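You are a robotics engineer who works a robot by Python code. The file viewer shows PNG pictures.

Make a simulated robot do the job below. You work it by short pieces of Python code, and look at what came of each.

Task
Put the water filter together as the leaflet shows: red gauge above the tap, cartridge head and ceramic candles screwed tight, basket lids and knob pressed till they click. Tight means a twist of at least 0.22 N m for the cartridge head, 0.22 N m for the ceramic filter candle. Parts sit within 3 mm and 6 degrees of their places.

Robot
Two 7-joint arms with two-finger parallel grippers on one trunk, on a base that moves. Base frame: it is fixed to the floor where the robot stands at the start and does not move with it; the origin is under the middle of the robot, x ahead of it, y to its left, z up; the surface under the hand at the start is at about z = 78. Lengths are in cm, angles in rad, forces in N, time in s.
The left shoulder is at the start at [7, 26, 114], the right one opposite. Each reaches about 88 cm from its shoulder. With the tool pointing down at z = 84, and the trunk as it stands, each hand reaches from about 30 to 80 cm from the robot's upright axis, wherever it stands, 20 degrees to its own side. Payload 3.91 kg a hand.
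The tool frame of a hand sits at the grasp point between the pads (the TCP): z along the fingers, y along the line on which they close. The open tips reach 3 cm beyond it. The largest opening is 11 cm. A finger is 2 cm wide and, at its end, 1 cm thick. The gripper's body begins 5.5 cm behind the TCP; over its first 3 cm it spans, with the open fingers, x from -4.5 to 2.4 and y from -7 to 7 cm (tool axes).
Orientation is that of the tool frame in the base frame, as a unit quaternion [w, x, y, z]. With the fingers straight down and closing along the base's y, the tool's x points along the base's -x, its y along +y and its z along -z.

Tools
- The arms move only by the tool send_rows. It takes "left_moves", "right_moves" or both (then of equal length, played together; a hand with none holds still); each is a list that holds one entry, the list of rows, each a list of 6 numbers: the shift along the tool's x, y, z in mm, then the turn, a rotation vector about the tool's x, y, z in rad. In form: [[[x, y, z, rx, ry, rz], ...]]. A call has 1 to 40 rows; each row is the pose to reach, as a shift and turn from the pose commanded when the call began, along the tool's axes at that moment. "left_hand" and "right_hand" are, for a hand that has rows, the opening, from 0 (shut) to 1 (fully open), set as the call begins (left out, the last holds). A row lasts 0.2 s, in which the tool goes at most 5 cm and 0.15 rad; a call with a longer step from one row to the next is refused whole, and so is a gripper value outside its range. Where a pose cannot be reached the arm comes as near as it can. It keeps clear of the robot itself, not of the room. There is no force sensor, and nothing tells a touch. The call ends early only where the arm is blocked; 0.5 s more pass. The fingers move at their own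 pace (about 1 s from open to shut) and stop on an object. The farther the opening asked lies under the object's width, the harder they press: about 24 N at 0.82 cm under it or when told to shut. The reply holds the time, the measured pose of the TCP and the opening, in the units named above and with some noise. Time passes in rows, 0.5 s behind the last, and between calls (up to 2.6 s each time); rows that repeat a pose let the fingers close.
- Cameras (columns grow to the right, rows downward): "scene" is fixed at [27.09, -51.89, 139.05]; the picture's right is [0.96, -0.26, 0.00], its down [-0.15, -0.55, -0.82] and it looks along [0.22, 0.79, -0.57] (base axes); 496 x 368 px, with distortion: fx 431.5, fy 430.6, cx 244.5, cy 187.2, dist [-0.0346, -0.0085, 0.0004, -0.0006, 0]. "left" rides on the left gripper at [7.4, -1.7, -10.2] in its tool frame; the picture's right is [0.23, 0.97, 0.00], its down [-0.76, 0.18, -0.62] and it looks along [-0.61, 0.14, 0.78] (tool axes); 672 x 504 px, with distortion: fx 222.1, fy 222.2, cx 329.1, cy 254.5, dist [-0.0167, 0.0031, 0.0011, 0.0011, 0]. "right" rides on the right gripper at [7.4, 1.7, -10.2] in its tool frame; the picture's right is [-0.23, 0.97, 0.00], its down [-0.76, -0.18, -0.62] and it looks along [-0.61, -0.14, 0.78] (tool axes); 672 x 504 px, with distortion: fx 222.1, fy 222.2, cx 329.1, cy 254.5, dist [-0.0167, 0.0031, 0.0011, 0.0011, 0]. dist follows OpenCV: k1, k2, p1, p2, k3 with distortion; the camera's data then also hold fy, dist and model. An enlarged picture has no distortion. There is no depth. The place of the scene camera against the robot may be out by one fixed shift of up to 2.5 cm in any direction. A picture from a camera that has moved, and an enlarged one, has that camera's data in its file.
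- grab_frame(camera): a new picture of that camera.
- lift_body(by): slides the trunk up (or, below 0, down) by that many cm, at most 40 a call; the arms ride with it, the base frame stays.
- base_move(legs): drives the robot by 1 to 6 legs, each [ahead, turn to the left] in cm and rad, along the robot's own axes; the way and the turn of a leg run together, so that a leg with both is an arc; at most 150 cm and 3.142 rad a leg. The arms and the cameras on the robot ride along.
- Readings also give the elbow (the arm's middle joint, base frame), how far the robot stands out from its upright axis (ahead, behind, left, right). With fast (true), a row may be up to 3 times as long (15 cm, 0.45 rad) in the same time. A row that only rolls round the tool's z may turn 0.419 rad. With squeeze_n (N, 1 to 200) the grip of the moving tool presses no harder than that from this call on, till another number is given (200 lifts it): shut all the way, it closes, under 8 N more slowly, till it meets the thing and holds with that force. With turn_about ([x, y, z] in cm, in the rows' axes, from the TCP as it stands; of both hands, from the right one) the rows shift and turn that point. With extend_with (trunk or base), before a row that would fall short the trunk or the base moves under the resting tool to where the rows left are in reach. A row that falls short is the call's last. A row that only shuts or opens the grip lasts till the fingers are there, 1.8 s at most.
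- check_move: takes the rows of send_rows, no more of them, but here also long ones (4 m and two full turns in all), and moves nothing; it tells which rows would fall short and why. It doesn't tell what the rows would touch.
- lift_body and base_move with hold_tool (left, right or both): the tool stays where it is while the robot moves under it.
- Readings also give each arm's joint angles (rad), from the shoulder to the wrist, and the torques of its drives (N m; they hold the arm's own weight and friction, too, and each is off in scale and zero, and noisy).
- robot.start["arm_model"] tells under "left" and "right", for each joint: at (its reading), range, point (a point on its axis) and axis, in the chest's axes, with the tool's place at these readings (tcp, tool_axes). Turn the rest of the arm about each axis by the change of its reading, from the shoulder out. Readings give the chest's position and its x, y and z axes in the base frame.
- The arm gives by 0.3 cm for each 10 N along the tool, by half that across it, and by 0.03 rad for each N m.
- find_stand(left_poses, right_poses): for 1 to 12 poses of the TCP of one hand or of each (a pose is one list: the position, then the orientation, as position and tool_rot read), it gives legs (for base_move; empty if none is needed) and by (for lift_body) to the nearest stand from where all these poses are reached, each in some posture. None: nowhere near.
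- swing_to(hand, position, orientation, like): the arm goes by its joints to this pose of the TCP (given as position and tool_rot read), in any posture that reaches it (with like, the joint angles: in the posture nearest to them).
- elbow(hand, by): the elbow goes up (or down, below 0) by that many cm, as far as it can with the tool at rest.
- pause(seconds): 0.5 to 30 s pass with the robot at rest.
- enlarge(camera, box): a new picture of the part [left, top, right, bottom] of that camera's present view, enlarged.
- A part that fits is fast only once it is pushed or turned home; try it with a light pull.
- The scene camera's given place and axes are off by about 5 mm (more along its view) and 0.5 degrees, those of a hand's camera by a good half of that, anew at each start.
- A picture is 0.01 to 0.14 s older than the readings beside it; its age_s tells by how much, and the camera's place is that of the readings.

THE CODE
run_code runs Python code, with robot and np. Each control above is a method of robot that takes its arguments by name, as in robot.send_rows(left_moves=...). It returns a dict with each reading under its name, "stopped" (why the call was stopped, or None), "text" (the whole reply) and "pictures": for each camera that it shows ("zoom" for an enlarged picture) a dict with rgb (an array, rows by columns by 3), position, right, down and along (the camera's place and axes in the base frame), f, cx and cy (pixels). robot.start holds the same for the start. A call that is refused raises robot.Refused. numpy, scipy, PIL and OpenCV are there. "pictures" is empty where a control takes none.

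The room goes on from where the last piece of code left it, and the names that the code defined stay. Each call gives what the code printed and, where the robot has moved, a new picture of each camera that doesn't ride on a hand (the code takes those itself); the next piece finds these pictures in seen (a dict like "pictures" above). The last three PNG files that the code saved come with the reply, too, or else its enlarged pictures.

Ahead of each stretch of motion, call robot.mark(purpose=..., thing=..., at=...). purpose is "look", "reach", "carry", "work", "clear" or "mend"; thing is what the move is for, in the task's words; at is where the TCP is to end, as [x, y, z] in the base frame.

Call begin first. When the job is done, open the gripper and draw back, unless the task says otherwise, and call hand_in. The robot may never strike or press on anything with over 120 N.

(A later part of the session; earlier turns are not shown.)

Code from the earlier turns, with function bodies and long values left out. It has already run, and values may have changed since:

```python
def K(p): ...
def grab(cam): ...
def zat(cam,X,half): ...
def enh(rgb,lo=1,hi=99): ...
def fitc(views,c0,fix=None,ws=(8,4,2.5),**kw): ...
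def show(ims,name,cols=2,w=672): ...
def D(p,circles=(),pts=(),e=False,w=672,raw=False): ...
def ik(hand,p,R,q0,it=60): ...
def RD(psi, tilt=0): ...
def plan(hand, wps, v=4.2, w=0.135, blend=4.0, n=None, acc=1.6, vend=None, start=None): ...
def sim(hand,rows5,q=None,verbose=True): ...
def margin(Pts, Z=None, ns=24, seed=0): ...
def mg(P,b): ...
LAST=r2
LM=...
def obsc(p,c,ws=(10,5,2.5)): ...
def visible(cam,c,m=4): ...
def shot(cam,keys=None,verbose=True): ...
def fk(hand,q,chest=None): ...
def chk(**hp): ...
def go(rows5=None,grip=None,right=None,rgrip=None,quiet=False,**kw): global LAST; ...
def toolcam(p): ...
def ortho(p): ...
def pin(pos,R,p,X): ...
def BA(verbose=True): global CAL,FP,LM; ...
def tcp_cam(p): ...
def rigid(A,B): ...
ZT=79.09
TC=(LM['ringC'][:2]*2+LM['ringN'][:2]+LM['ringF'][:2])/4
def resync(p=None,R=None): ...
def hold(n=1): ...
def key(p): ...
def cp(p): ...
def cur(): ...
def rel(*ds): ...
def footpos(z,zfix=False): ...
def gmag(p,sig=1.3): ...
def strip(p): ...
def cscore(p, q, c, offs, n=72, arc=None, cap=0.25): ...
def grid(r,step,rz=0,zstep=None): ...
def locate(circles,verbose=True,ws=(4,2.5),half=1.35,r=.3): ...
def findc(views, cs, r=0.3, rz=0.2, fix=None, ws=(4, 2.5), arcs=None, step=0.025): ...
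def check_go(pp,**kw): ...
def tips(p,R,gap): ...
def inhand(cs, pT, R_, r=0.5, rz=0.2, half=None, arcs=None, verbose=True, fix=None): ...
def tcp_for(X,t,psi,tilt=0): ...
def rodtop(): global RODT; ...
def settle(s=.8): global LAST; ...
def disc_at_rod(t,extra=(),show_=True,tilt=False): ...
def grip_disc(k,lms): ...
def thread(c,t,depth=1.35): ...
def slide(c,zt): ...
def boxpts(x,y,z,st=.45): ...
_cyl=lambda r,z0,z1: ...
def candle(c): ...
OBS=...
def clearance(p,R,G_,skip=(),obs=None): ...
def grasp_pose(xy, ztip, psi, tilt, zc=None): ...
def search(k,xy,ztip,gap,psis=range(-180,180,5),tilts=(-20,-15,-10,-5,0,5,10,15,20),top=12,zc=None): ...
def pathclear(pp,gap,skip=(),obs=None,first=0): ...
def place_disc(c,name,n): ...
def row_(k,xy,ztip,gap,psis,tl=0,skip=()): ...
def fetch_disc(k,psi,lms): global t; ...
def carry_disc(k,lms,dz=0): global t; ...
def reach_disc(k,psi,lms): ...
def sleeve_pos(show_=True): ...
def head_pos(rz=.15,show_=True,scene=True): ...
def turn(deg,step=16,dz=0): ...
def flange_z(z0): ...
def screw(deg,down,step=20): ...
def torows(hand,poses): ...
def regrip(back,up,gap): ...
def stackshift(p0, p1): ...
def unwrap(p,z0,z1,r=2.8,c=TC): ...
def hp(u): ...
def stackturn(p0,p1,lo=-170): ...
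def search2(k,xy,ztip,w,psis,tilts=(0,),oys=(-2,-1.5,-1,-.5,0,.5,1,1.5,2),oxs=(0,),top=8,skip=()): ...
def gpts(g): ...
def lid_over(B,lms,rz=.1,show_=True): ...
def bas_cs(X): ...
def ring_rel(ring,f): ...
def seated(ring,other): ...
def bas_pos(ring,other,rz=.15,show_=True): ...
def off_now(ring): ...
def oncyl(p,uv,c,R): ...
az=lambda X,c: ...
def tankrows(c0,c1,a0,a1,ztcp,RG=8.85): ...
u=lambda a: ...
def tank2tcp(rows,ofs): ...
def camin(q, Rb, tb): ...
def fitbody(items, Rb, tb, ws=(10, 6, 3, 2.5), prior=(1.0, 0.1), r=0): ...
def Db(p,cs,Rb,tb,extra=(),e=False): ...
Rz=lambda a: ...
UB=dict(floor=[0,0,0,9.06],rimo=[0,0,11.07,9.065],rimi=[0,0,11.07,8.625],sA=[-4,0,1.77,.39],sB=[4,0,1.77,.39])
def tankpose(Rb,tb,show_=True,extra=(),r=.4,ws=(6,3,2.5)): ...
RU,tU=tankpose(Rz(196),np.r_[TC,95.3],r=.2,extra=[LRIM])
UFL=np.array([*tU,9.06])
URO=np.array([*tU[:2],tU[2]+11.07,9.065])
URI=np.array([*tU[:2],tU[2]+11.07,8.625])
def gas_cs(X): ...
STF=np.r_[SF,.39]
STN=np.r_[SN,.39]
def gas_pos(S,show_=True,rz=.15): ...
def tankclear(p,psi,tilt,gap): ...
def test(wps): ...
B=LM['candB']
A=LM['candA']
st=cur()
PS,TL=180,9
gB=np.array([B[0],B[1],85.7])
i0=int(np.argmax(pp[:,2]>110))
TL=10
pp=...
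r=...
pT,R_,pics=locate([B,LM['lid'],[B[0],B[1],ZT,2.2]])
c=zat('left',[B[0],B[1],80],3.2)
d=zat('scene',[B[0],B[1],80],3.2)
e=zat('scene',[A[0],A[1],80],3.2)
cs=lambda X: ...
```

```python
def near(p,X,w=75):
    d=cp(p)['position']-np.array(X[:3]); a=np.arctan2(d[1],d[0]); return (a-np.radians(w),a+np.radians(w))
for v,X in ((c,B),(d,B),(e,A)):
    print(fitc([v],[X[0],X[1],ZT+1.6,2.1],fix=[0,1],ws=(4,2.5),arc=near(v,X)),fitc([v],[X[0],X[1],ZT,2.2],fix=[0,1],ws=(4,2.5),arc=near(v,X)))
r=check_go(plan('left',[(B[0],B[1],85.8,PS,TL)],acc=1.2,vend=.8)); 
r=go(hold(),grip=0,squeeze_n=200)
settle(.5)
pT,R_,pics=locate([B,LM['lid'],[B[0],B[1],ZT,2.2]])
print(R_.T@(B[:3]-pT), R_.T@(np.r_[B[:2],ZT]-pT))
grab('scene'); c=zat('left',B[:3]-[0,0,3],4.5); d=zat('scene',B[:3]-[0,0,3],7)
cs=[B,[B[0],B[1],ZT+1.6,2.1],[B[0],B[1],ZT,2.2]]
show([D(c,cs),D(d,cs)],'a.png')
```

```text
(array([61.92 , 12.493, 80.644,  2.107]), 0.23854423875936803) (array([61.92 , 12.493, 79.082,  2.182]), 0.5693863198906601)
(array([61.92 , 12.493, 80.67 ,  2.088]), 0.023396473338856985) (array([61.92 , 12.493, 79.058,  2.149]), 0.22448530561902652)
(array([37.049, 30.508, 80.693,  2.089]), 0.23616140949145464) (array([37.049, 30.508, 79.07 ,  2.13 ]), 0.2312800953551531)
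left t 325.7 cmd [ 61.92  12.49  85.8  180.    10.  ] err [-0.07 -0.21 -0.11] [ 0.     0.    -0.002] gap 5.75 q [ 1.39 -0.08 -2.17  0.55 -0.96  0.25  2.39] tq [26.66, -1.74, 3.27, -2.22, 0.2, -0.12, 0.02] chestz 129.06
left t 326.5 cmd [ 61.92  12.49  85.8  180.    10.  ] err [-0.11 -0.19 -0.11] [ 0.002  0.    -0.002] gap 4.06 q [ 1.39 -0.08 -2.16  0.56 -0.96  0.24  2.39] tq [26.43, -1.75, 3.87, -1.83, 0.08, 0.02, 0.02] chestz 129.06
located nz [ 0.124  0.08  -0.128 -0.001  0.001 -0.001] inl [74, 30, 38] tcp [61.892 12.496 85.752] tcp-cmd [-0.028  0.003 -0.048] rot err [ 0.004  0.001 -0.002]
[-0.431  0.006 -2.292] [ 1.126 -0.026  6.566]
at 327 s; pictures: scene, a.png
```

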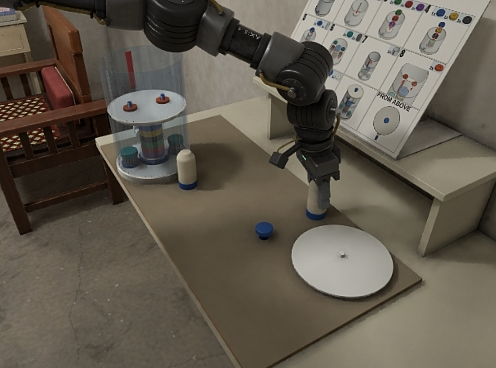

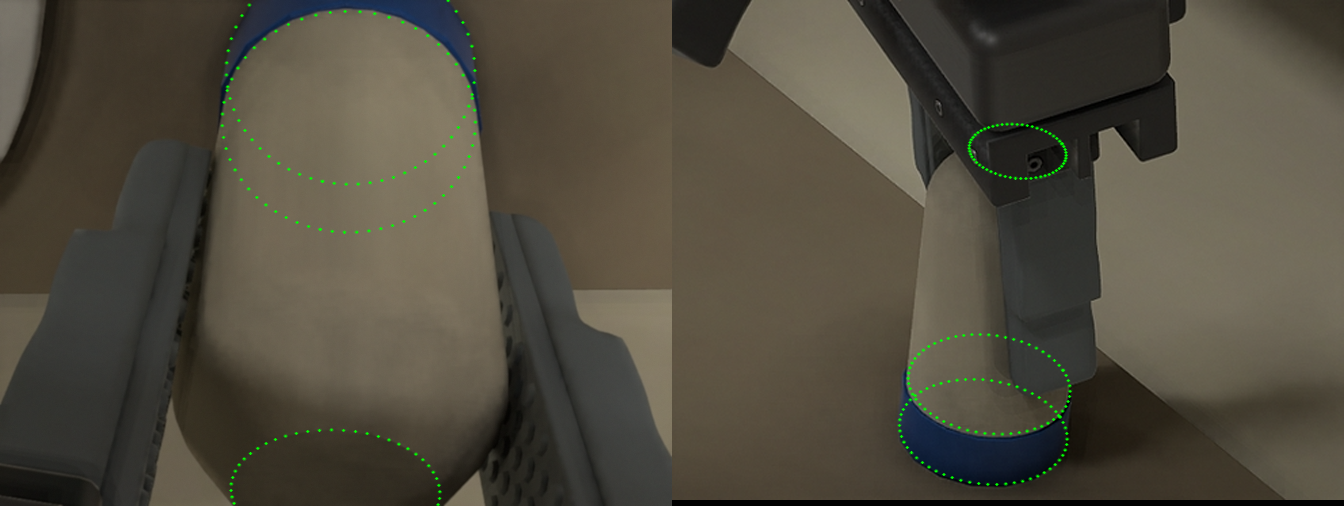

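```python
tC=R_.T@(np.r_[B[:2],ZT]-pT); aC=R_.T@np.array([0,0,1.])
del OBS['candB']
pre=tcp_for([*STF[:2],97.08+.6],tC,195,10); print(pre)
pp=plan('left',[(B[0]-.5,B[1],97,180,10),(47,29,115.5,190,10),(pre[0],pre[1],115.5,195,10),(*pre,195,10)],blend=[6,5,2.5],acc=1.2,vend=.8)
def candclear(r):
    X=r[:3]+RD(r[3],r[4])@tC; rr=np.hypot(*(X[:2]-tU[:2])); dr=max(8.625-rr-2.2,rr-9.065-2.2); dz=X[2]-106.39
    return round(float(np.hypot(max(dr,0),dz) if dz>0 else dr),2)
print(len(pp),[candclear(r) for r in pp]); print([tankclear(r[:3],r[3],r[4],4.1)[0] for r in pp[-7:]]); print([pathclear(pp[i:i+1],4.1)[:2] for i in range(0,10)])
q=sim('left',pp)
fin=tcp_for([*STF[:2],95.92+.4],tC,195,10)
cone=np.array([[*fin,ps,10] for ps in range(195,-126,-20)])
qq=q.copy()
for r_ in cone:
    qq,e=ik('left',r_[:3],RD(r_[3],r_[4]),qq); print(r_[3],np.round(qq,2),round(e,4),tankclear(r_[:3],r_[3],10,4.1)[0])
```

```text
[ 34.323  43.061 104.342]
21 [31.82, 31.76, 31.65, 30.86, 28.89, 26.0, 22.91, 19.84, 16.77, 13.7, 10.43, 6.94, 3.56, 2.45, 2.45, 2.54, 2.42, 2.42, 2.42, 2.42, 2.42]
[np.float64(6.02), np.float64(5.32), np.float64(2.66), np.float64(2.29), np.float64(2.29), np.float64(2.29), np.float64(2.29)]
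[(3.4, 'shelf'), (3.48, 'shelf'), (4.28, 'shelf'), (5.57, 'shelf'), (6.31, 'shelf'), (8.22, 'shelf'), (10.43, 'shelf'), (12.64, 'shelf'), (14.85, 'shelf'), (13.53, 'lower')]
left 21 q [ 2.081  1.156 -2.197  2.216 -1.277 -0.099  2.837] elbow [ 15.473  59.445 136.101] err 0.0001
195.0 [ 2.04  1.15 -2.21  2.21 -1.25 -0.13  2.83] 0.0 2.29
175.0 [ 2.05  1.2  -2.2   2.19 -1.21 -0.1   2.42] 0.0 1.67
155.0 [ 2.06  1.23 -2.2   2.16 -1.18 -0.04  2.02] 0.0 1.18
135.0 [ 2.06  1.23 -2.21  2.12 -1.17  0.03  1.63] 0.0 0.91
115.0 [ 2.06  1.22 -2.22  2.07 -1.17  0.11  1.25] 0.0 0.87
95.0 [ 2.06  1.19 -2.24  2.02 -1.18  0.18  0.89] 0.0 0.71
75.0 [ 2.06  1.15 -2.26  1.98 -1.19  0.24  0.53] 0.0 0.68
55.0 [ 2.06  1.1  -2.28  1.95 -1.21  0.28  0.19] 0.0 0.78
35.0 [ 2.07  1.04 -2.31  1.94 -1.23  0.29 -0.14] 0.0 1.11
15.0 [ 2.07  0.99 -2.34  1.94 -1.24  0.29 -0.46] 0.0 1.59
-5.0 [ 2.08  0.95 -2.37  1.95 -1.25  0.26 -0.77] 0.0 1.06
-25.0 [ 2.09  0.92 -2.39  1.98 -1.25  0.22 -1.06] 0.0 0.76
-45.0 [ 2.11  0.9  -2.42  2.02 -1.24  0.16 -1.36] 0.0 0.67
-65.0 [ 2.12  0.89 -2.43  2.07 -1.23  0.09 -1.66] 0.0 0.73
-85.0 [ 2.14  0.9  -2.45  2.12 -1.21  0.02 -1.97] 0.0 0.87
-105.0 [ 2.16  0.93 -2.46  2.16 -1.19 -0.05 -2.31] 0.0 0.93
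-125.0 [ 2.18  0.97 -2.47  2.19 -1.16 -0.1  -2.66] 0.0 1.22
at 327 s; pictures: none, as the robot has not moved
```

```python
robot.mark(purpose='carry',thing='first ceramic candle onto the far stud',at=list(np.round(fin,2)))
r=check_go(pp); settle(.5)
def cand_cs(X,a=np.array([0,0,1.])): X=np.array(X); return [[*X,2.19],[*(X+a*1.59),2.1],[*(X+a*9.0),1.2]]
def gasc(S): return [S[0],S[1],95.92,1.6]
def cand_pos(S,O,show_=True,rz=.2,other=True):
    cs=[UFL,URO,URI]+([O,gasc(O)] if other else [])
    pT,R_,pics=locate(cs,half=1.15); grab('scene')
    X=pT+R_@tC; ax_=R_@aC; a=zat('left',X+[0,0,1],4); b=zat('scene',X+[0,0,0],3.2)
    c=cand_cs(X,ax_)
    oa,ia=findc([a],c,r=.25,rz=0,fix=[2],arcs=[near(a,X,80),near(a,X,80),None])
    ob,ib=findc([b],c[:2],r=.25,rz=0,fix=[2],arcs=[near(b,X,80)]*2)
    print('pred off',X[:2]-S[:2],'z',X[2],'axis',ax_,'\nleft off',oa[0][:2]-S[:2],ia,'scene off',ob[0][:2]-S[:2],ib)
    if show_: show([D(a,oa+[S,gasc(S)]),D(b,ob+[S,gasc(S)])],'a.png')
    return X,oa,ob
X,oa,ob=cand_pos(STF,STN)
```

```text
left t 331.7 cmd [ 34.32  43.06 104.34 195.    10.  ] err [-0.    0.05 -0.  ] [-0.003  0.002  0.004] gap 4.06 q [ 2.09  1.16 -2.21  2.24 -1.27 -0.1   2.85] tq [14.3, -6.77, 8.37, -0.43, -0.01, -0.13, 0.1] chestz 129.22
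located nz [ 0.106 -0.051 -0.037  0.002 -0.001 -0.   ] inl [50, 35, 17, 61, 17] tcp [ 34.219  43.172 104.469] tcp-cmd [-0.104  0.111  0.127] rot err [-0.001 -0.001  0.003]
pred off [-0.097  0.106] z 97.80687267728104 axis [-0.003  0.004  1.   ] 
left off [-0.135  0.097] [52, 98] scene off [-0.132  0.109] [98, 98]
at 332 s; pictures: scene, a.png
```

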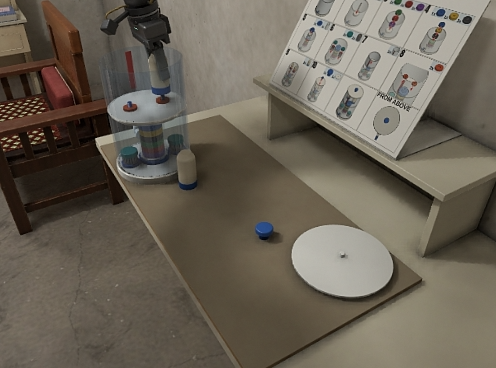

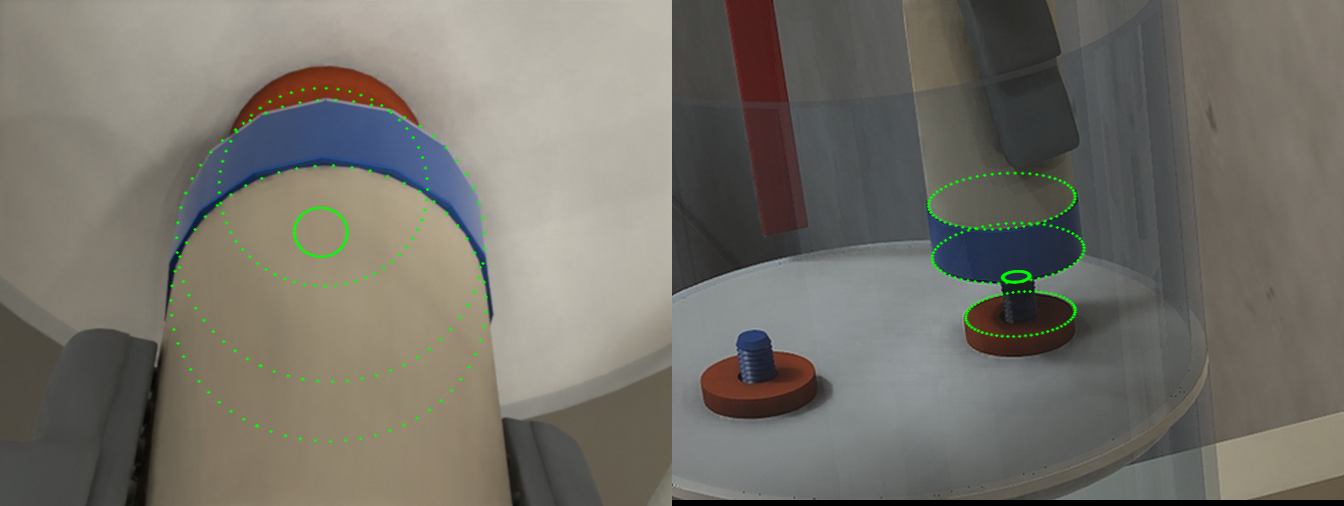

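```python
r=check_go(rel((.1,-.08,-.3),(.12,-.09,-.58))); settle(.5)
X,oa,ob=cand_pos(STF,STN)
```

```text
left t 332.9 cmd [ 34.44  42.97 103.76 195.    10.  ] err [ 0.09  0.12 -0.09] [-0.003  0.002  0.002] gap 4.06 q [ 2.07  1.15 -2.21  2.23 -1.26 -0.12  2.85] tq [14.33, -6.39, 8.12, -0.25, 0.11, -0.22, -0.01] chestz 129.22
located nz [ 0.121 -0.094 -0.091  0.001 -0.001 -0.   ] inl [40, 28, 15, 54, 14] tcp [ 34.492  43.097 103.712] tcp-cmd [ 0.049  0.125 -0.05 ] rot err [-0.001  0.001  0.003]
pred off [0.161 0.028] z 97.0500275792196 axis [-0.     0.004  1.   ] 
left off [0.125 0.018] [52, 98] scene off [0.123 0.089] [97, 98]
at 333 s; pictures: scene, a.png
```

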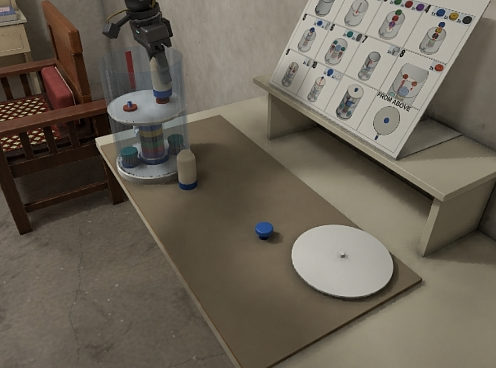

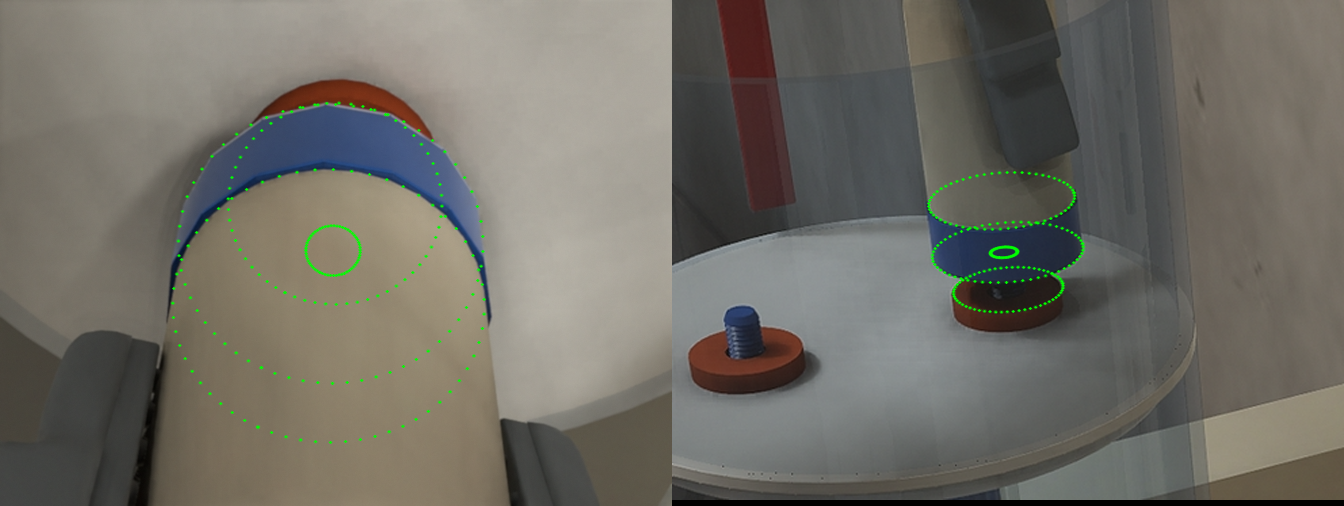

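```python
r=check_go(rel((-.07,-.04,-.05),(-.07,-.04,-.25),(-.07,-.04,-.45))); settle(.5)
X,oa,ob=cand_pos(STF,STN)
```

```text
left t 334.3 cmd [ 34.37  42.93 103.31 195.    10.  ] err [0.16 0.23 0.01] [-0.003  0.002  0.004] gap 4.06 q [ 2.06  1.15 -2.22  2.22 -1.25 -0.13  2.85] tq [14.26, -6.42, 8.28, -0.55, 0.14, -0.12, 0.02] chestz 129.22
located nz [ 0.042 -0.051 -0.064  0.002 -0.001  0.   ] inl [37, 28, 15, 55, 14] tcp [ 34.463  43.056 103.298] tcp-cmd [ 0.09   0.125 -0.014] rot err [-0.001  0.002  0.002]
pred off [ 0.13 -0.01] z 96.63635151787032 axis [0.    0.004 1.   ] 
left off [ 0.094 -0.019] [41, 98] scene off [0.098 0.074] [100, 97]
at 335 s; pictures: scene, a.png
```

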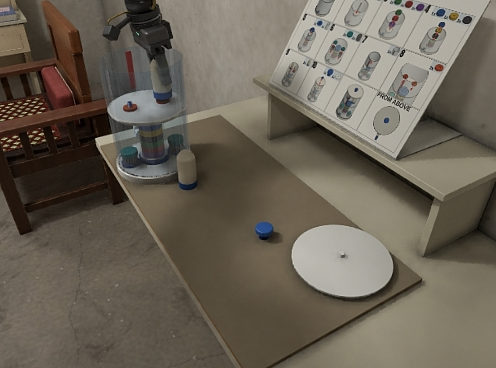

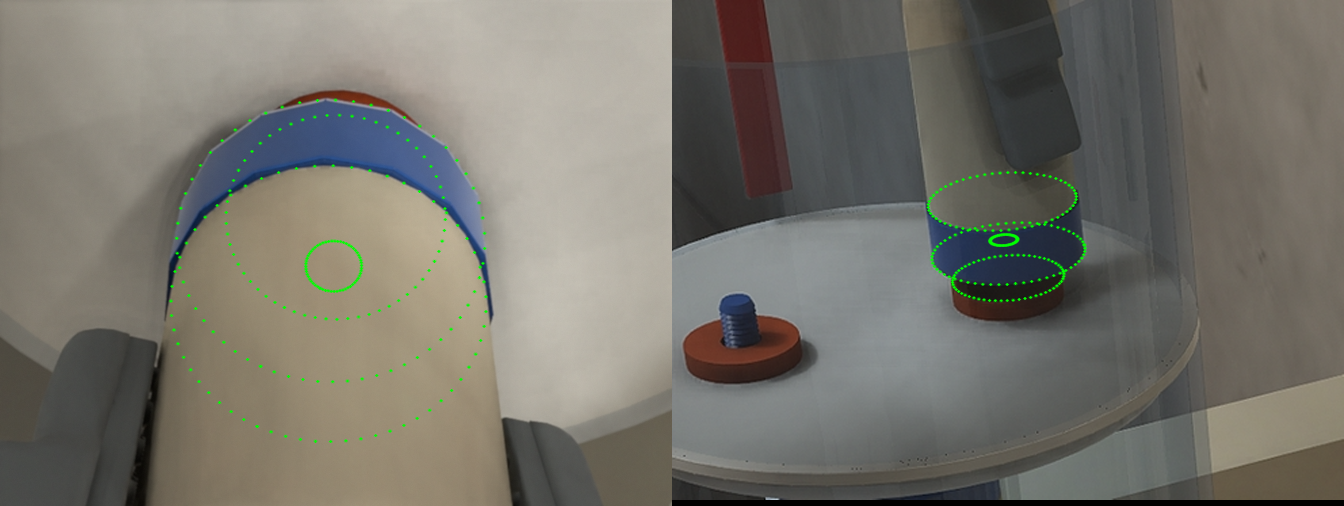

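```python
r=check_go(rel((-.03,0,-.25),(-.04,0,-.5))); settle(.5)
X,oa,ob=cand_pos(STF,STN)
```

```text
left t 335.5 cmd [ 34.33  42.93 102.81 195.    10.  ] err [0.08 0.1  0.11] [-0.001 -0.001  0.002] gap 4.06 q [ 2.05  1.15 -2.22  2.22 -1.24 -0.14  2.85] tq [11.54, -6.42, 6.2, -0.04, -0.06, 0.32, 0.01] chestz 129.17
located nz [ 0.168 -0.049 -0.053  0.001 -0.001 -0.   ] inl [37, 25, 10, 57, 12] tcp [ 34.375  43.055 102.997] tcp-cmd [0.042 0.124 0.186] rot err [ 0.002 -0.002  0.001]
pred off [0.064 0.01 ] z 96.33571307731397 axis [-0.003  0.001  1.   ] 
left off [0.028 0.003] [35, 98] scene off [0.004 0.022] [97, 97]
at 336 s; pictures: scene, a.png
```

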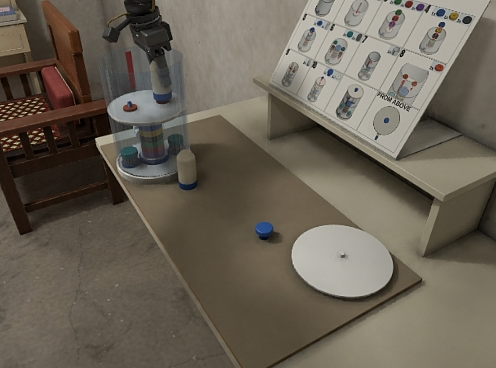

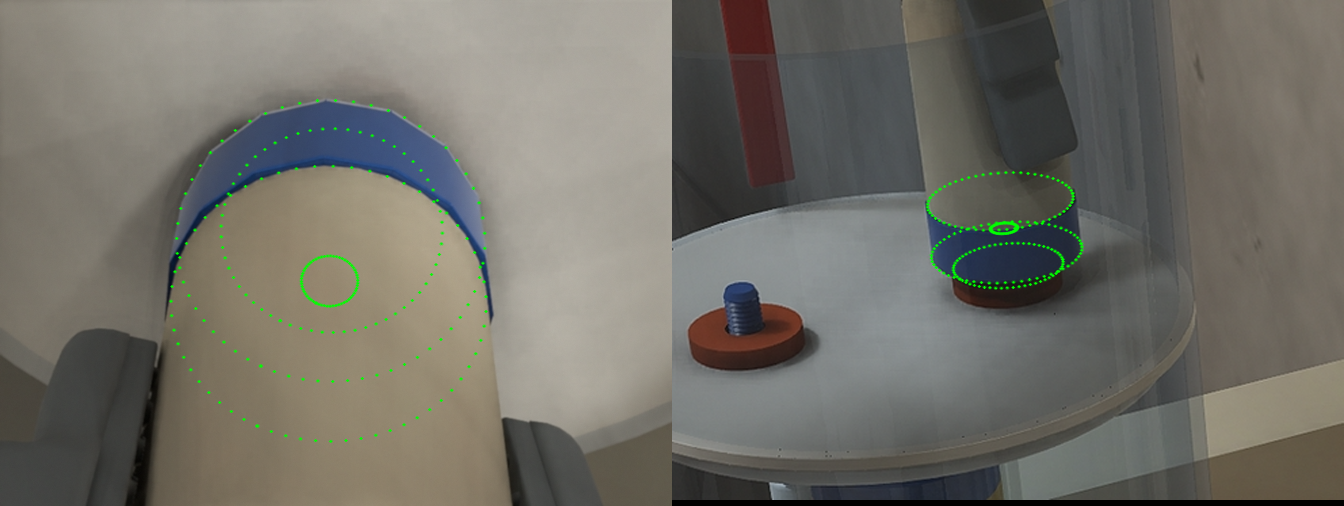

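```python
def axpose(S,z,psi,tilt=0,fx=(.03,.04)):
    R=RD(psi,tilt); return np.array([S[0]-fx[0]-.06*R[0,1],S[1]-fx[1]-.06*R[1,1],z,psi,tilt])
def stroke(S,deg,step,dz=0,tilt=None,z0=None):
    c0=cur(); n=int(np.ceil(abs(deg)/step))+1; w=np.ones(n); w[0]=w[-1]=.5; s=np.cumsum(w)/w.sum()
    tilt=c0[4] if tilt is None else tilt; z0=c0[2] if z0 is None else z0
    return np.array([axpose(S,z0+dz*k,c0[3]-deg*k,c0[4]+(tilt-c0[4])*k) for k in s])
robot.mark(purpose='work',thing='screw the first ceramic candle onto the far stud',at=[34.33,43.0,102.5])
pp=stroke(STF,160,8,dz=-.07); print(len(pp),pp[0],cur())
r=check_go(pp); settle(.5)
X,oa,ob=cand_pos(STF,STN)
```

```text
21 [ 34.342  42.945 102.81  191.     10.   ] [ 34.333  42.931 102.812 195.     10.   ]
left t 340.6 cmd [ 34.3   43.05 102.74  35.    10.  ] err [ 0.12 -0.11  0.19] [-0.001 -0.003 -0.001] gap 4.06 q [ 2.03  1.06 -2.25  1.96 -1.26  0.28 -0.13] tq [13.57, -6.27, 6.21, -0.68, -0.35, 0.01, 0.02] chestz 129.16
located nz [ 0.011 -0.078 -0.212  0.002 -0.002  0.001] inl [51, 37, 42, 32, 31] tcp [ 34.42   43.012 102.964] tcp-cmd [ 0.124 -0.041  0.223] rot err [-0.003  0.001 -0.   ]
pred off [ 0.015 -0.047] z 96.30272680647539 axis [0.003 0.    1.   ] 
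left off [ 0.053 -0.024] [57, 98] scene off [-0.113 -0.108] [85, 97]
at 341 s; pictures: scene, a.png
```

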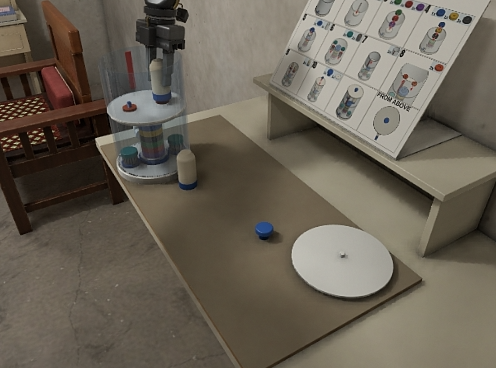

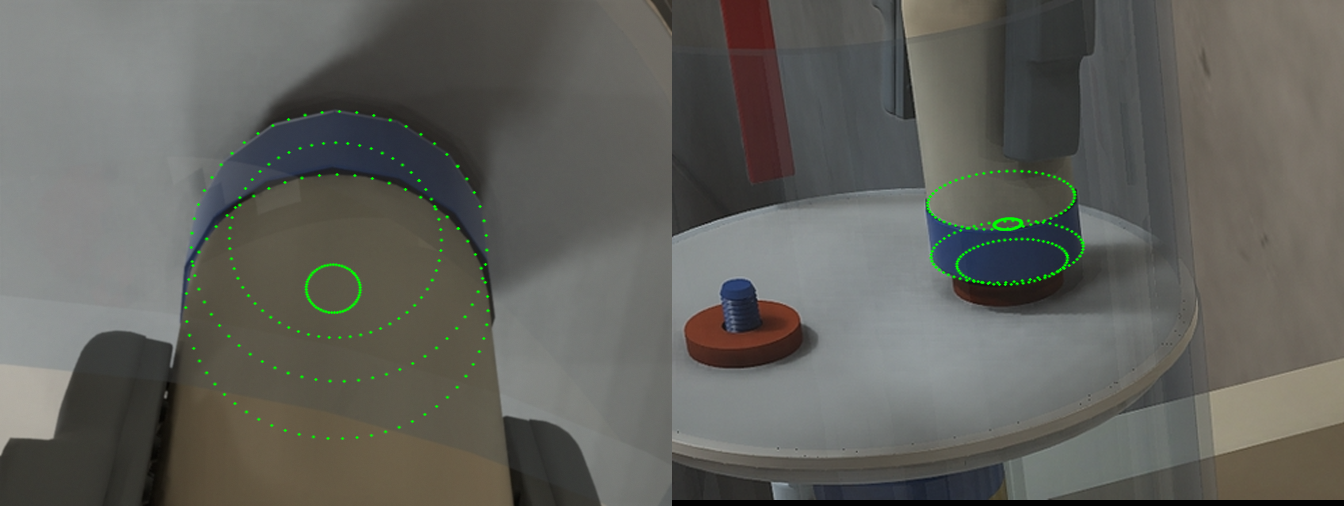

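```python
r=go(rel((0,0,.2)),grip=4.85,quiet=True)
if r['left_finger_gap']<4.6: r=go(hold(),quiet=True)
print(r['left_finger_gap'])
c0=cur(); p0=axpose(STF,102.8,35,0); pc=np.array([STF[0]-.03,STF[1]-.06])
up=np.array([[*(c0[:2]+(pc-c0[:2])*k),c0[2]+(102.8-c0[2])*k,35,10*(1-k)] for k in (.5,1)])
n=8; w=np.ones(n); w[0]=w[-1]=.5; s=np.cumsum(w)/w.sum()
pp=np.vstack([up,[[*pc,102.8,35+160*k,0] for k in s]])
print([tankclear(r_[:3],r_[3],r_[4],4.85)[0] for r_ in pp])
r=check_go(pp); settle(.5)
grab('scene'); grab('left')
res=tankpose(Rz(195.6),tU) ; print(res if not isinstance(res,tuple) else res[:2])
```

```text
4.92
[np.float64(1.15), np.float64(1.38), np.float64(1.1), np.float64(0.67), np.float64(0.52), np.float64(0.52), np.float64(0.63), np.float64(1.04), np.float64(1.64), np.float64(1.92)]
left t 344.4 cmd [ 34.33  42.98 102.8  195.     0.  ] err [0.03 0.12 0.13] [0.004 0.001 0.003] gap 4.92 q [ 2.    1.1  -2.17  2.1  -1.31  0.06  2.78] tq [14.79, -6.3, 8.4, -0.14, -0.05, -0.04, 0.1] chestz 128.94
tank [30.397 41.79  95.359] axis [-0.001  0.001  1.   ] stud line -164.40641012219163 [28, 63, 72, 68, 18, 86]
(array([[-0.963,  0.269, -0.001],
       [-0.269, -0.963,  0.001],
       [-0.   ,  0.002,  1.   ]]), array([30.397, 41.79 , 95.359]))
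at 345 s; pictures: scene, a.png
```

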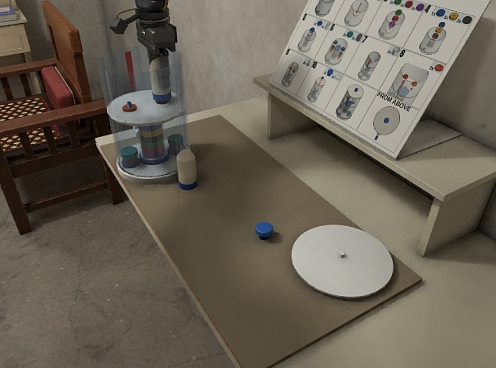

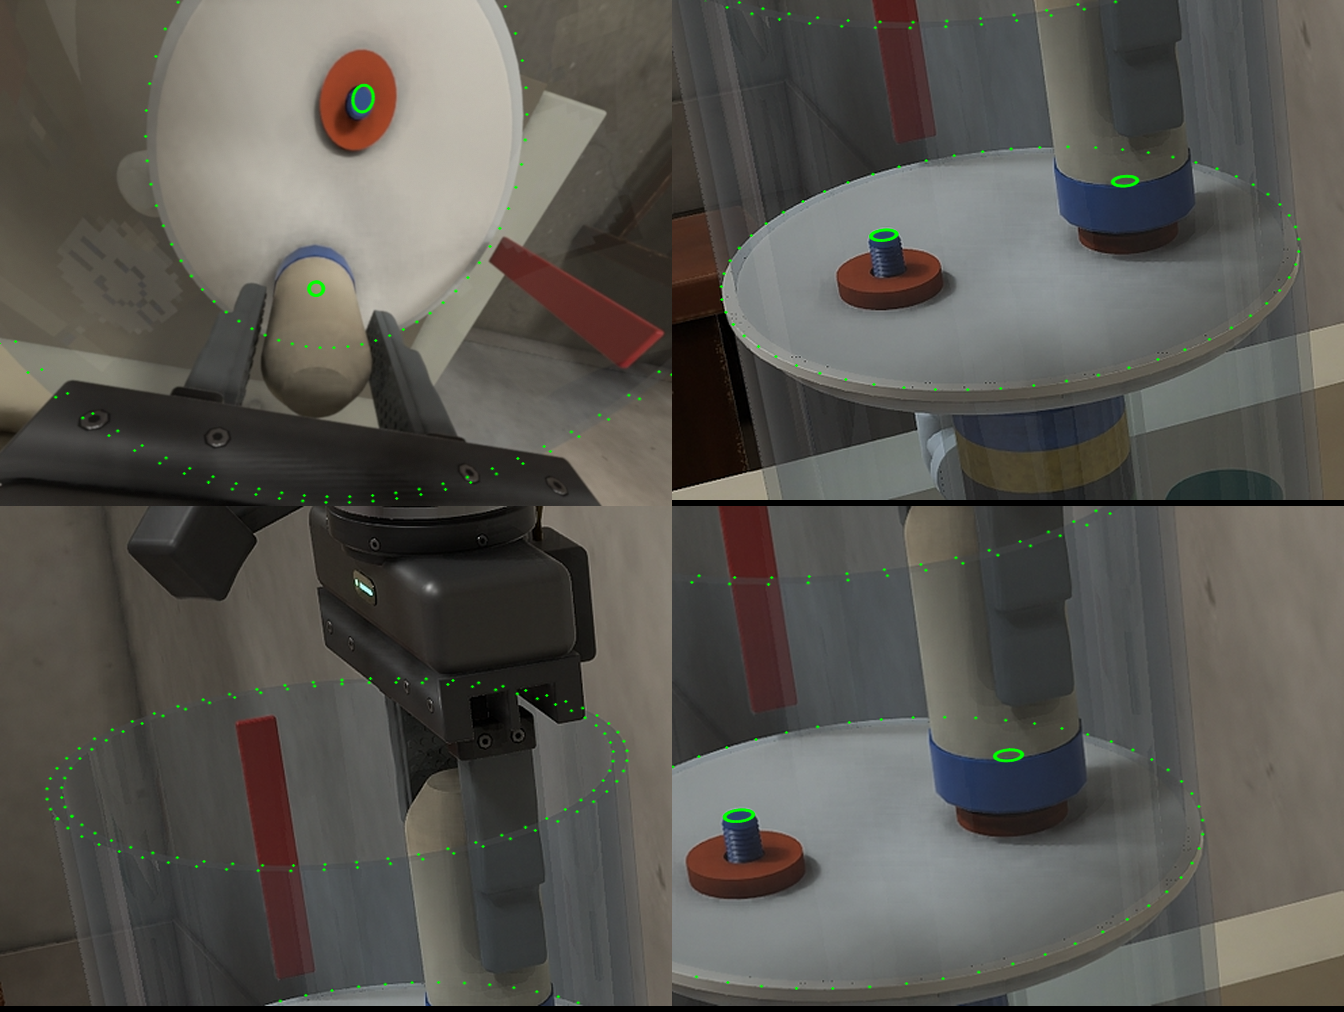

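```python
print(tU,TC,UB)
grab('scene')
v1=zat('scene',[*TC[:2],80.5],10.5); v2=zat('scene',[*TC[:2],95],10.5); v3=zat('scene',[*TC[:2],106.4],10.5)
for nm in ('ringC','ringN','ringF'):
    v=zat('scene',LM[nm][:3],LM[nm][3]*1.5); print(nm,(lambda o,i:(o[0][:3]-LM[nm][:3],i))(*findc([v],[LM[nm]],r=.35,rz=0,fix=[2],arcs=[near(v,LM[nm],90)])))
for nm,c_,v in (('UFL',UFL,v2),('URO',URO,v3),('URI',URI,v3)):
    print(nm,(lambda o,i:(o[0][:3]-c_[:3],i))(*findc([v],[c_],r=.35,rz=0,fix=[2])))
v=zat('scene',STN[:3],2.2); print('STN',(lambda o,i:(o[0][:3]-STN[:3],i))(*findc([v],[STN],r=.35,rz=0,fix=[2])))
v4=zat('scene',[TC[0]-9*.96,TC[1]+9*.1,95],2.5); v5=zat('scene',[TC[0]+9*.96,TC[1]-9*.1,95],2.5)
show([D(v1,[LM['ringC'],LM['ringN'],LM['ringF'],[*TC[:2],ZT,9.5],[*TC[:2],81.1,9.08]]),D(v2,[UFL,STN]),v4['rgb'],v5['rgb']],'a.png')
```

```text
[30.508 41.955 95.32 ] [30.531 41.968] {'floor': [0, 0, 0, 9.06], 'rimo': [0, 0, 11.07, 9.065], 'rimi': [0, 0, 11.07, 8.625], 'sA': [-4, 0, 1.77, 0.39], 'sB': [4, 0, 1.77, 0.39]}
ringC (array([-0.33 ,  0.387,  0.   ]), [61])
ringN (array([0.268, 0.218, 0.   ]), [51])
ringF (array([-0.007, -0.004,  0.   ]), [72])
UFL (array([-0.13, -0.16,  0.  ]), [87])
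URO (array([-0.103, -0.034,  0.   ]), [71])
URI (array([-0.112, -0.019,  0.   ]), [68])
STN (array([-0.124, -0.055,  0.   ]), [88])
at 345 s; pictures: a.png
```

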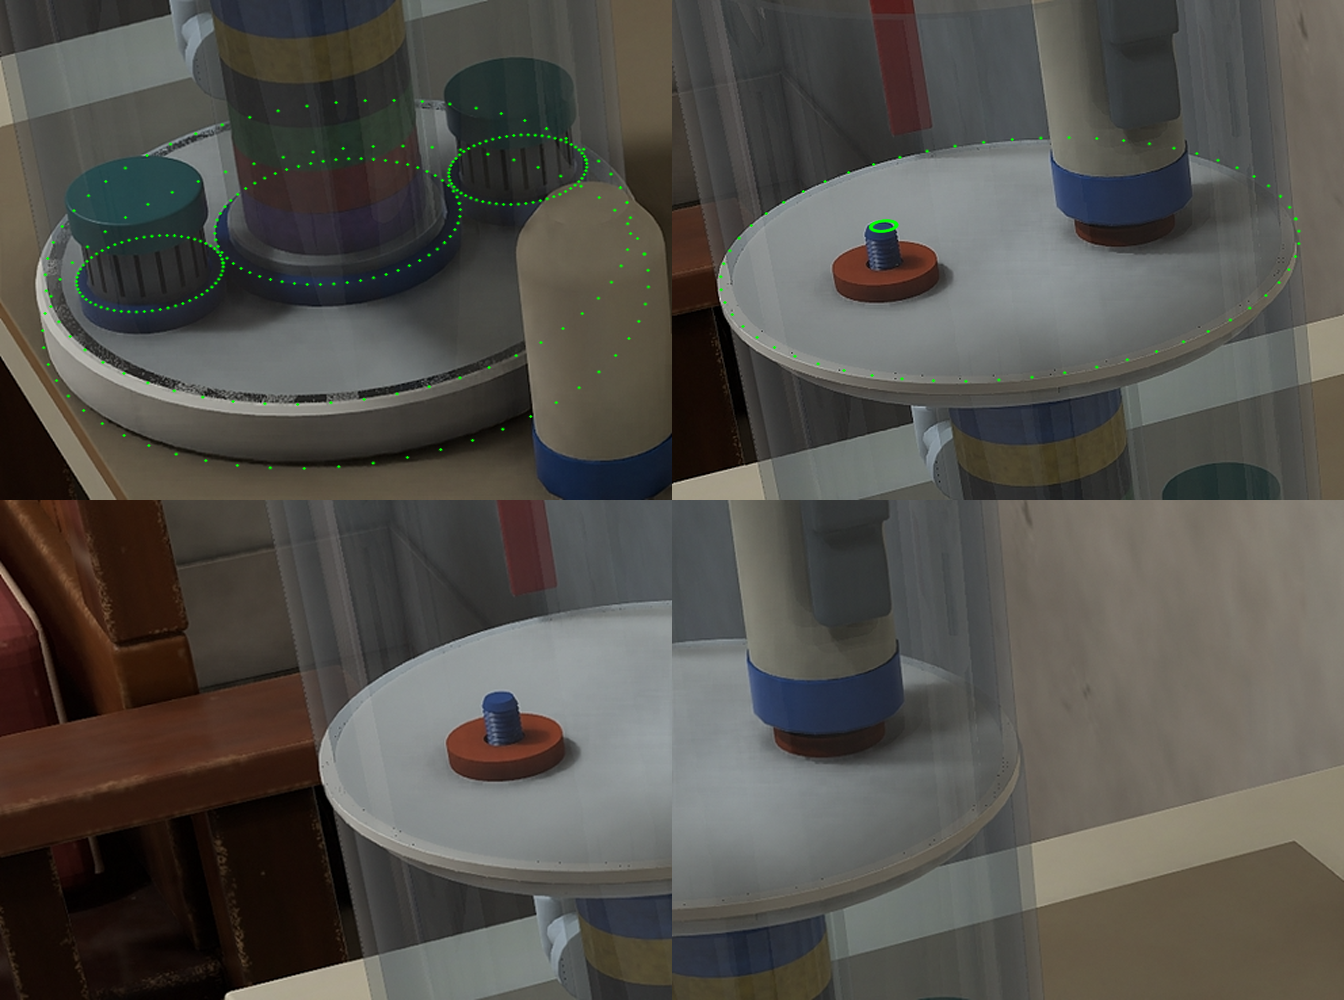

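```python
r=go(hold(),grip=0,quiet=True); print(r['left_finger_gap'],r['left_joint torques'])
r=screw(325,.25,step=22); settle(.5)
def cand_state(S,z):
    grab('scene'); X=np.array([S[0],S[1],z]); b=zat('scene',X+[0,0,2],6); b2=zat('scene',X,2.6)
    v=zat('scene',STN[:3],2.2); v3=zat('scene',[*TC[:2],106.4],10.5)
    o,i=findc([v3],[URO,URI],r=.35,rz=0,fix=[2]); sh=o[0][:3]-URO[:3]
    O=STN if S is STF else STF
    cs=cand_cs(X+sh)[:2]; oc,ic=findc([b2],cs,r=.15,rz=.3,fix=[1],arcs=[near(b2,X,85)]*2)
    print('tank shift',sh,i,'candle',oc[0][:3],ic)
    show([D(b,oc+[O]),D(b2,oc)],'a.png'); return oc[0]
cand_state(STF,96.15)
```

```text
4.06 [14.92, -5.8, 7.93, -0.45, 0.02, -0.07, 0.05]
left t 349.8 cmd [  34.33   42.98  102.55 -130.      0.  ] err [0.01 0.01 0.07] [0.002 0.001 0.003] gap 4.06 q [ 2.06  1.08 -2.27  2.09 -1.24  0.07 -2.89] tq [13.62, -6.09, 6.98, -0.15, 0.16, 0.11, 0.0] chestz 129.15
tank shift [-0.075  0.019  0.   ] [68, 62] candle [34.289 42.912 96.192] [74, 88]
at 350 s; pictures: scene, a.png
```

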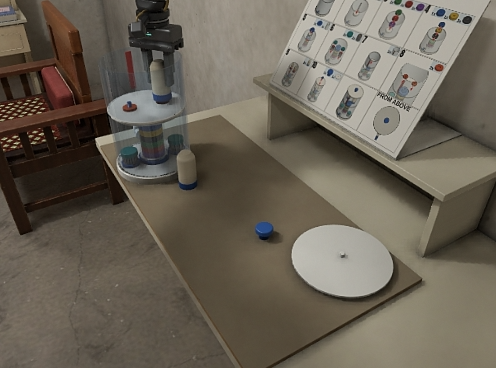

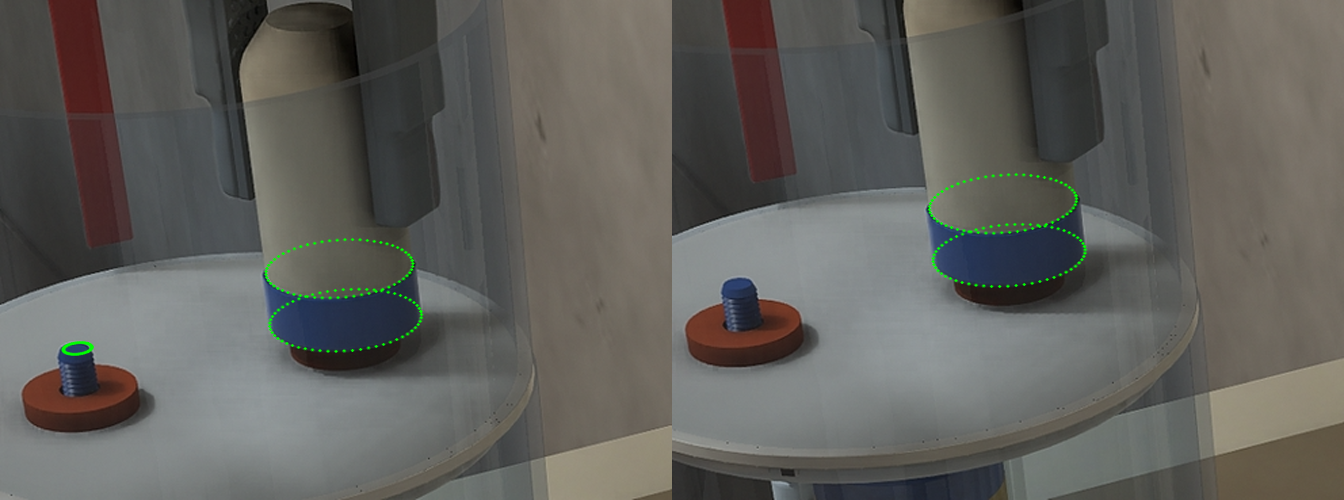

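```python
regrip(325,.12,4.85); settle(.5)
def cand_z(S,z,O):
    pT,R_,pics=locate([UFL,O,gasc(O)],half=1.3,verbose=False); grab('scene')
    X=np.array([S[0],S[1],z]); a=zat('left',X+[0,0,3],4.5); b=zat('scene',X+[0,0,.3],2.4); b3=zat('scene',X+[0,0,9],2.4)
    # gasket and candle in the same scene picture: their difference is what counts
    g,ig=findc([b],[[S[0],S[1],95.32,1.6]],r=.25,rz=0,fix=[2],arcs=[near(b,X,80)])
    c0=cand_cs([g[0][0],g[0][1],z])[:2]
    c,ic=findc([b],c0,r=0.001,rz=.3,fix=[1],arcs=[near(b,X,85)]*2)
    print('gasket foot',g[0][:3],ig,'candle',c[0][:3],ic,'gap over gasket',c[0][2]-95.92)
    show([D(b,c+g),enh(b['rgb'])],'a.png'); return c[0]
cand_z(STF,96.13,STN)
```

```text
regripped 4.09 [34.34, 43.05, 102.47] [14.85, -4.91, 8.0, -0.33, -0.02, -0.02, 0.02]
gasket foot [34.201 42.984 95.32 ] [100] candle [34.281 42.983 96.182] [75, 88] gap over gasket 0.26222672657308976
at 356 s; pictures: scene, a.png
```

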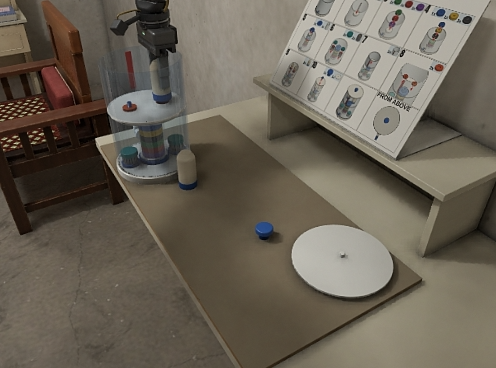

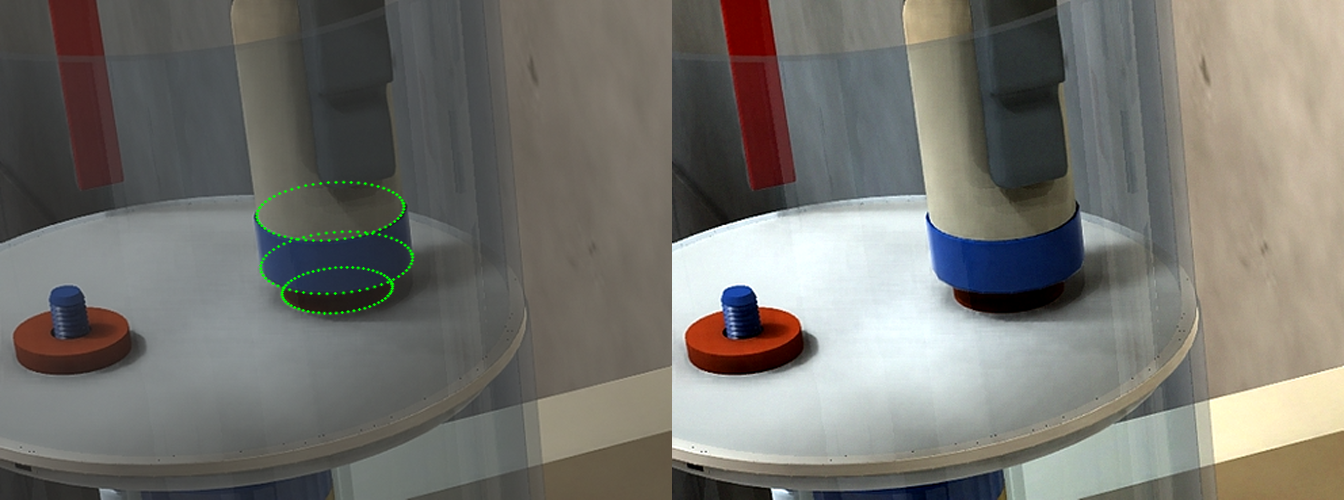

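```python
r=screw(325,.25,step=22); settle(.5)
print(LAST['left_joint torques'])
cand_z(STF,96.04,STN)
```

```text
left t 360.0 cmd [  34.33   42.98  102.42 -130.      0.  ] err [ 0.08 -0.12 -0.07] [-0.001 -0.003  0.001] gap 4.09 q [ 2.06  1.08 -2.28  2.1  -1.23  0.06 -2.89] tq [14.26, -6.37, 7.7, -0.55, -0.02, -0.11, 0.07] chestz 129.11
[14.82, -6.53, 7.8, -0.51, -0.03, -0.06, 0.06]
gasket foot [34.206 42.943 95.32 ] [92] candle [34.287 42.942 96.042] [75, 85] gap over gasket 0.12229751562809099
at 361 s; pictures: scene, a.png
```

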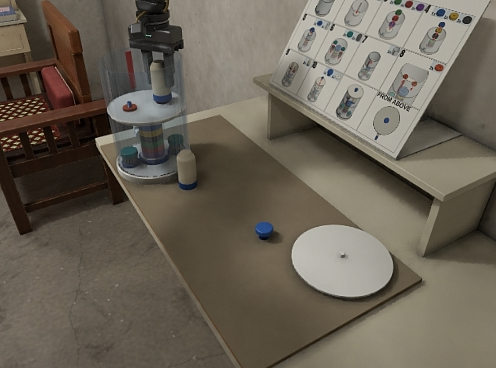

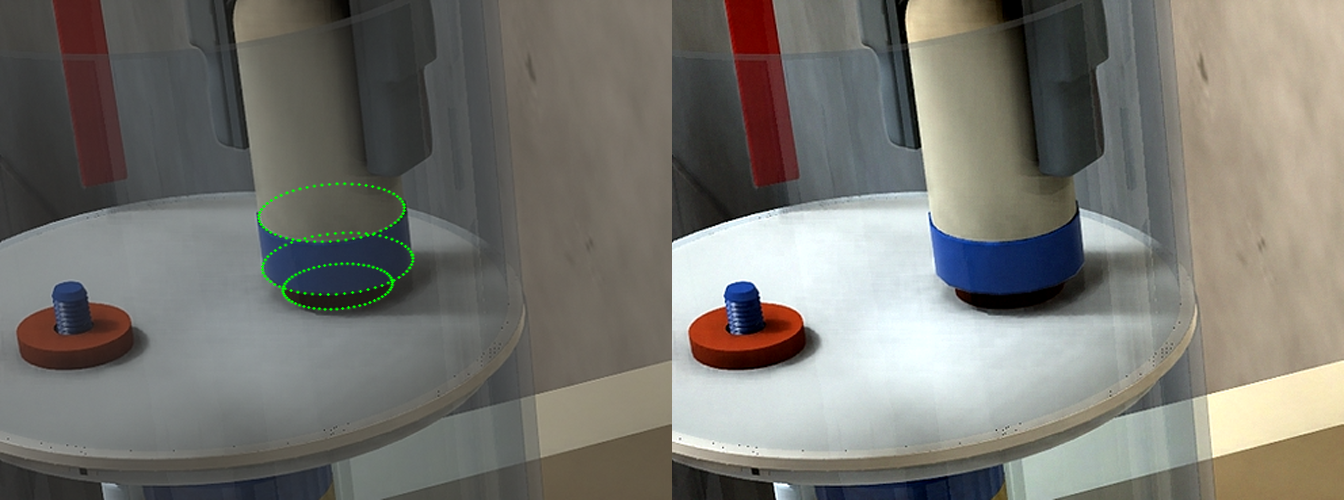

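```python
regrip(330,.1,4.85)
def tq7(n=10):
    v=[robot.grab_frame(camera='right').get('left_joint torques') for _ in range(n)]
    if v[0] is None: return None
    v=np.array(v); return np.round(v.mean(0),2),np.round(v[:,6].std(),3)
r=screw(180,.55,step=20); print(tq7())
cand_z(STF,95.96,STN)
```

```text
regripped 4.03 [34.44, 42.97, 102.58] [15.25, -4.96, 8.27, -0.32, 0.07, -0.15, 0.13]
left t 368.8 cmd [ 34.33  42.98 101.97  20.     0.  ] err [-0.04 -0.    0.41] [-0.001 -0.004  0.001] gap 4.03 q [ 2.01  1.1  -2.19  2.09 -1.28  0.06 -0.28] tq [9.66, -5.46, 4.73, -0.48, 0.28, -0.14, 0.02] chestz 128.99
None
gasket foot [34.216 42.884 95.32 ] [97] candle [34.296 42.883 95.977] [82, 88] gap over gasket 0.05723391758995433
at 369 s; pictures: scene, a.png
```

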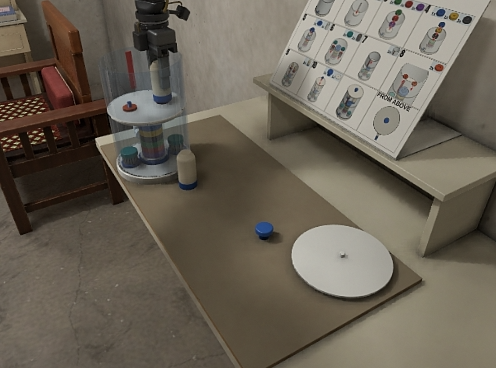

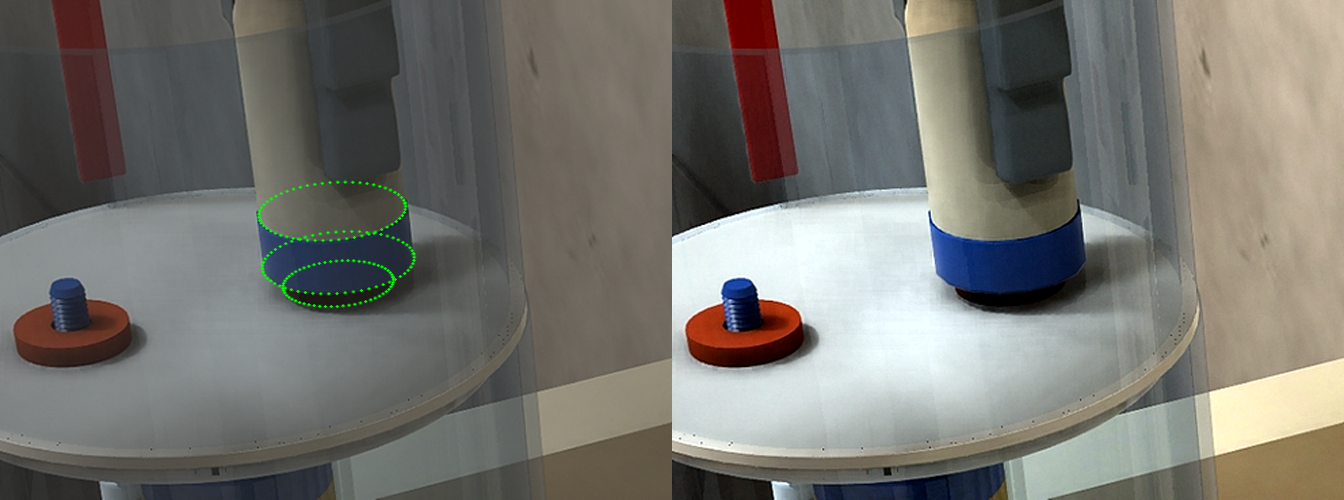

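```python
def tank_state():
    grab('scene'); v3=zat('scene',[*TC[:2],106.4],10.5); o,i=findc([v3],[URO,URI],r=.35,rz=0,fix=[2]); sh=o[0][:2]-URO[:2]
    v=zat('scene',STN[:3],2.2); s,i2=findc([v],[STN,gasc(STN)][:1],r=.4,rz=0,fix=[2]); d=(tU[:2]+sh)-s[0][:2]
    print('tank shift',sh,i,'near stud shift',s[0][:2]-STN[:2],i2,'stud line',np.degrees(np.arctan2(d[1],d[0])))
tank_state()
for dg in (50,25,25,25,25):
    r=check_go(turn(dg,20),quiet=True); t=r['left_joint torques'][6]; print(cur()[3],r['left_joint torques'],r['left_position'])
    if t<-.12: break
tank_state(); cand_z(STF,95.93,STN)
```

```text
tank shift [-0.062 -0.014] [67, 67] near stud shift [-0.091 -0.017] [88] stud line 15.653353548646068
-30.0 [10.51, -5.85, 4.75, 0.09, 0.08, -0.22, 0.04] [34.21, 42.9, 102.41]
-55.0 [9.39, -5.75, 4.95, 0.25, 0.47, 0.0, -0.02] [34.24, 42.92, 102.4]
-80.0 [10.16, -5.92, 5.38, 0.13, 0.32, 0.1, -0.5] [34.37, 43.03, 102.46]
tank shift [-0.068 -0.018] [70, 70] near stud shift [-0.087 -0.019] [87] stud line 15.672690362620509
gasket foot [34.176 42.829 95.32 ] [54] candle [34.298 42.828 95.959] [75, 88] gap over gasket 0.03860266978274751
at 372 s; pictures: scene, a.png
```

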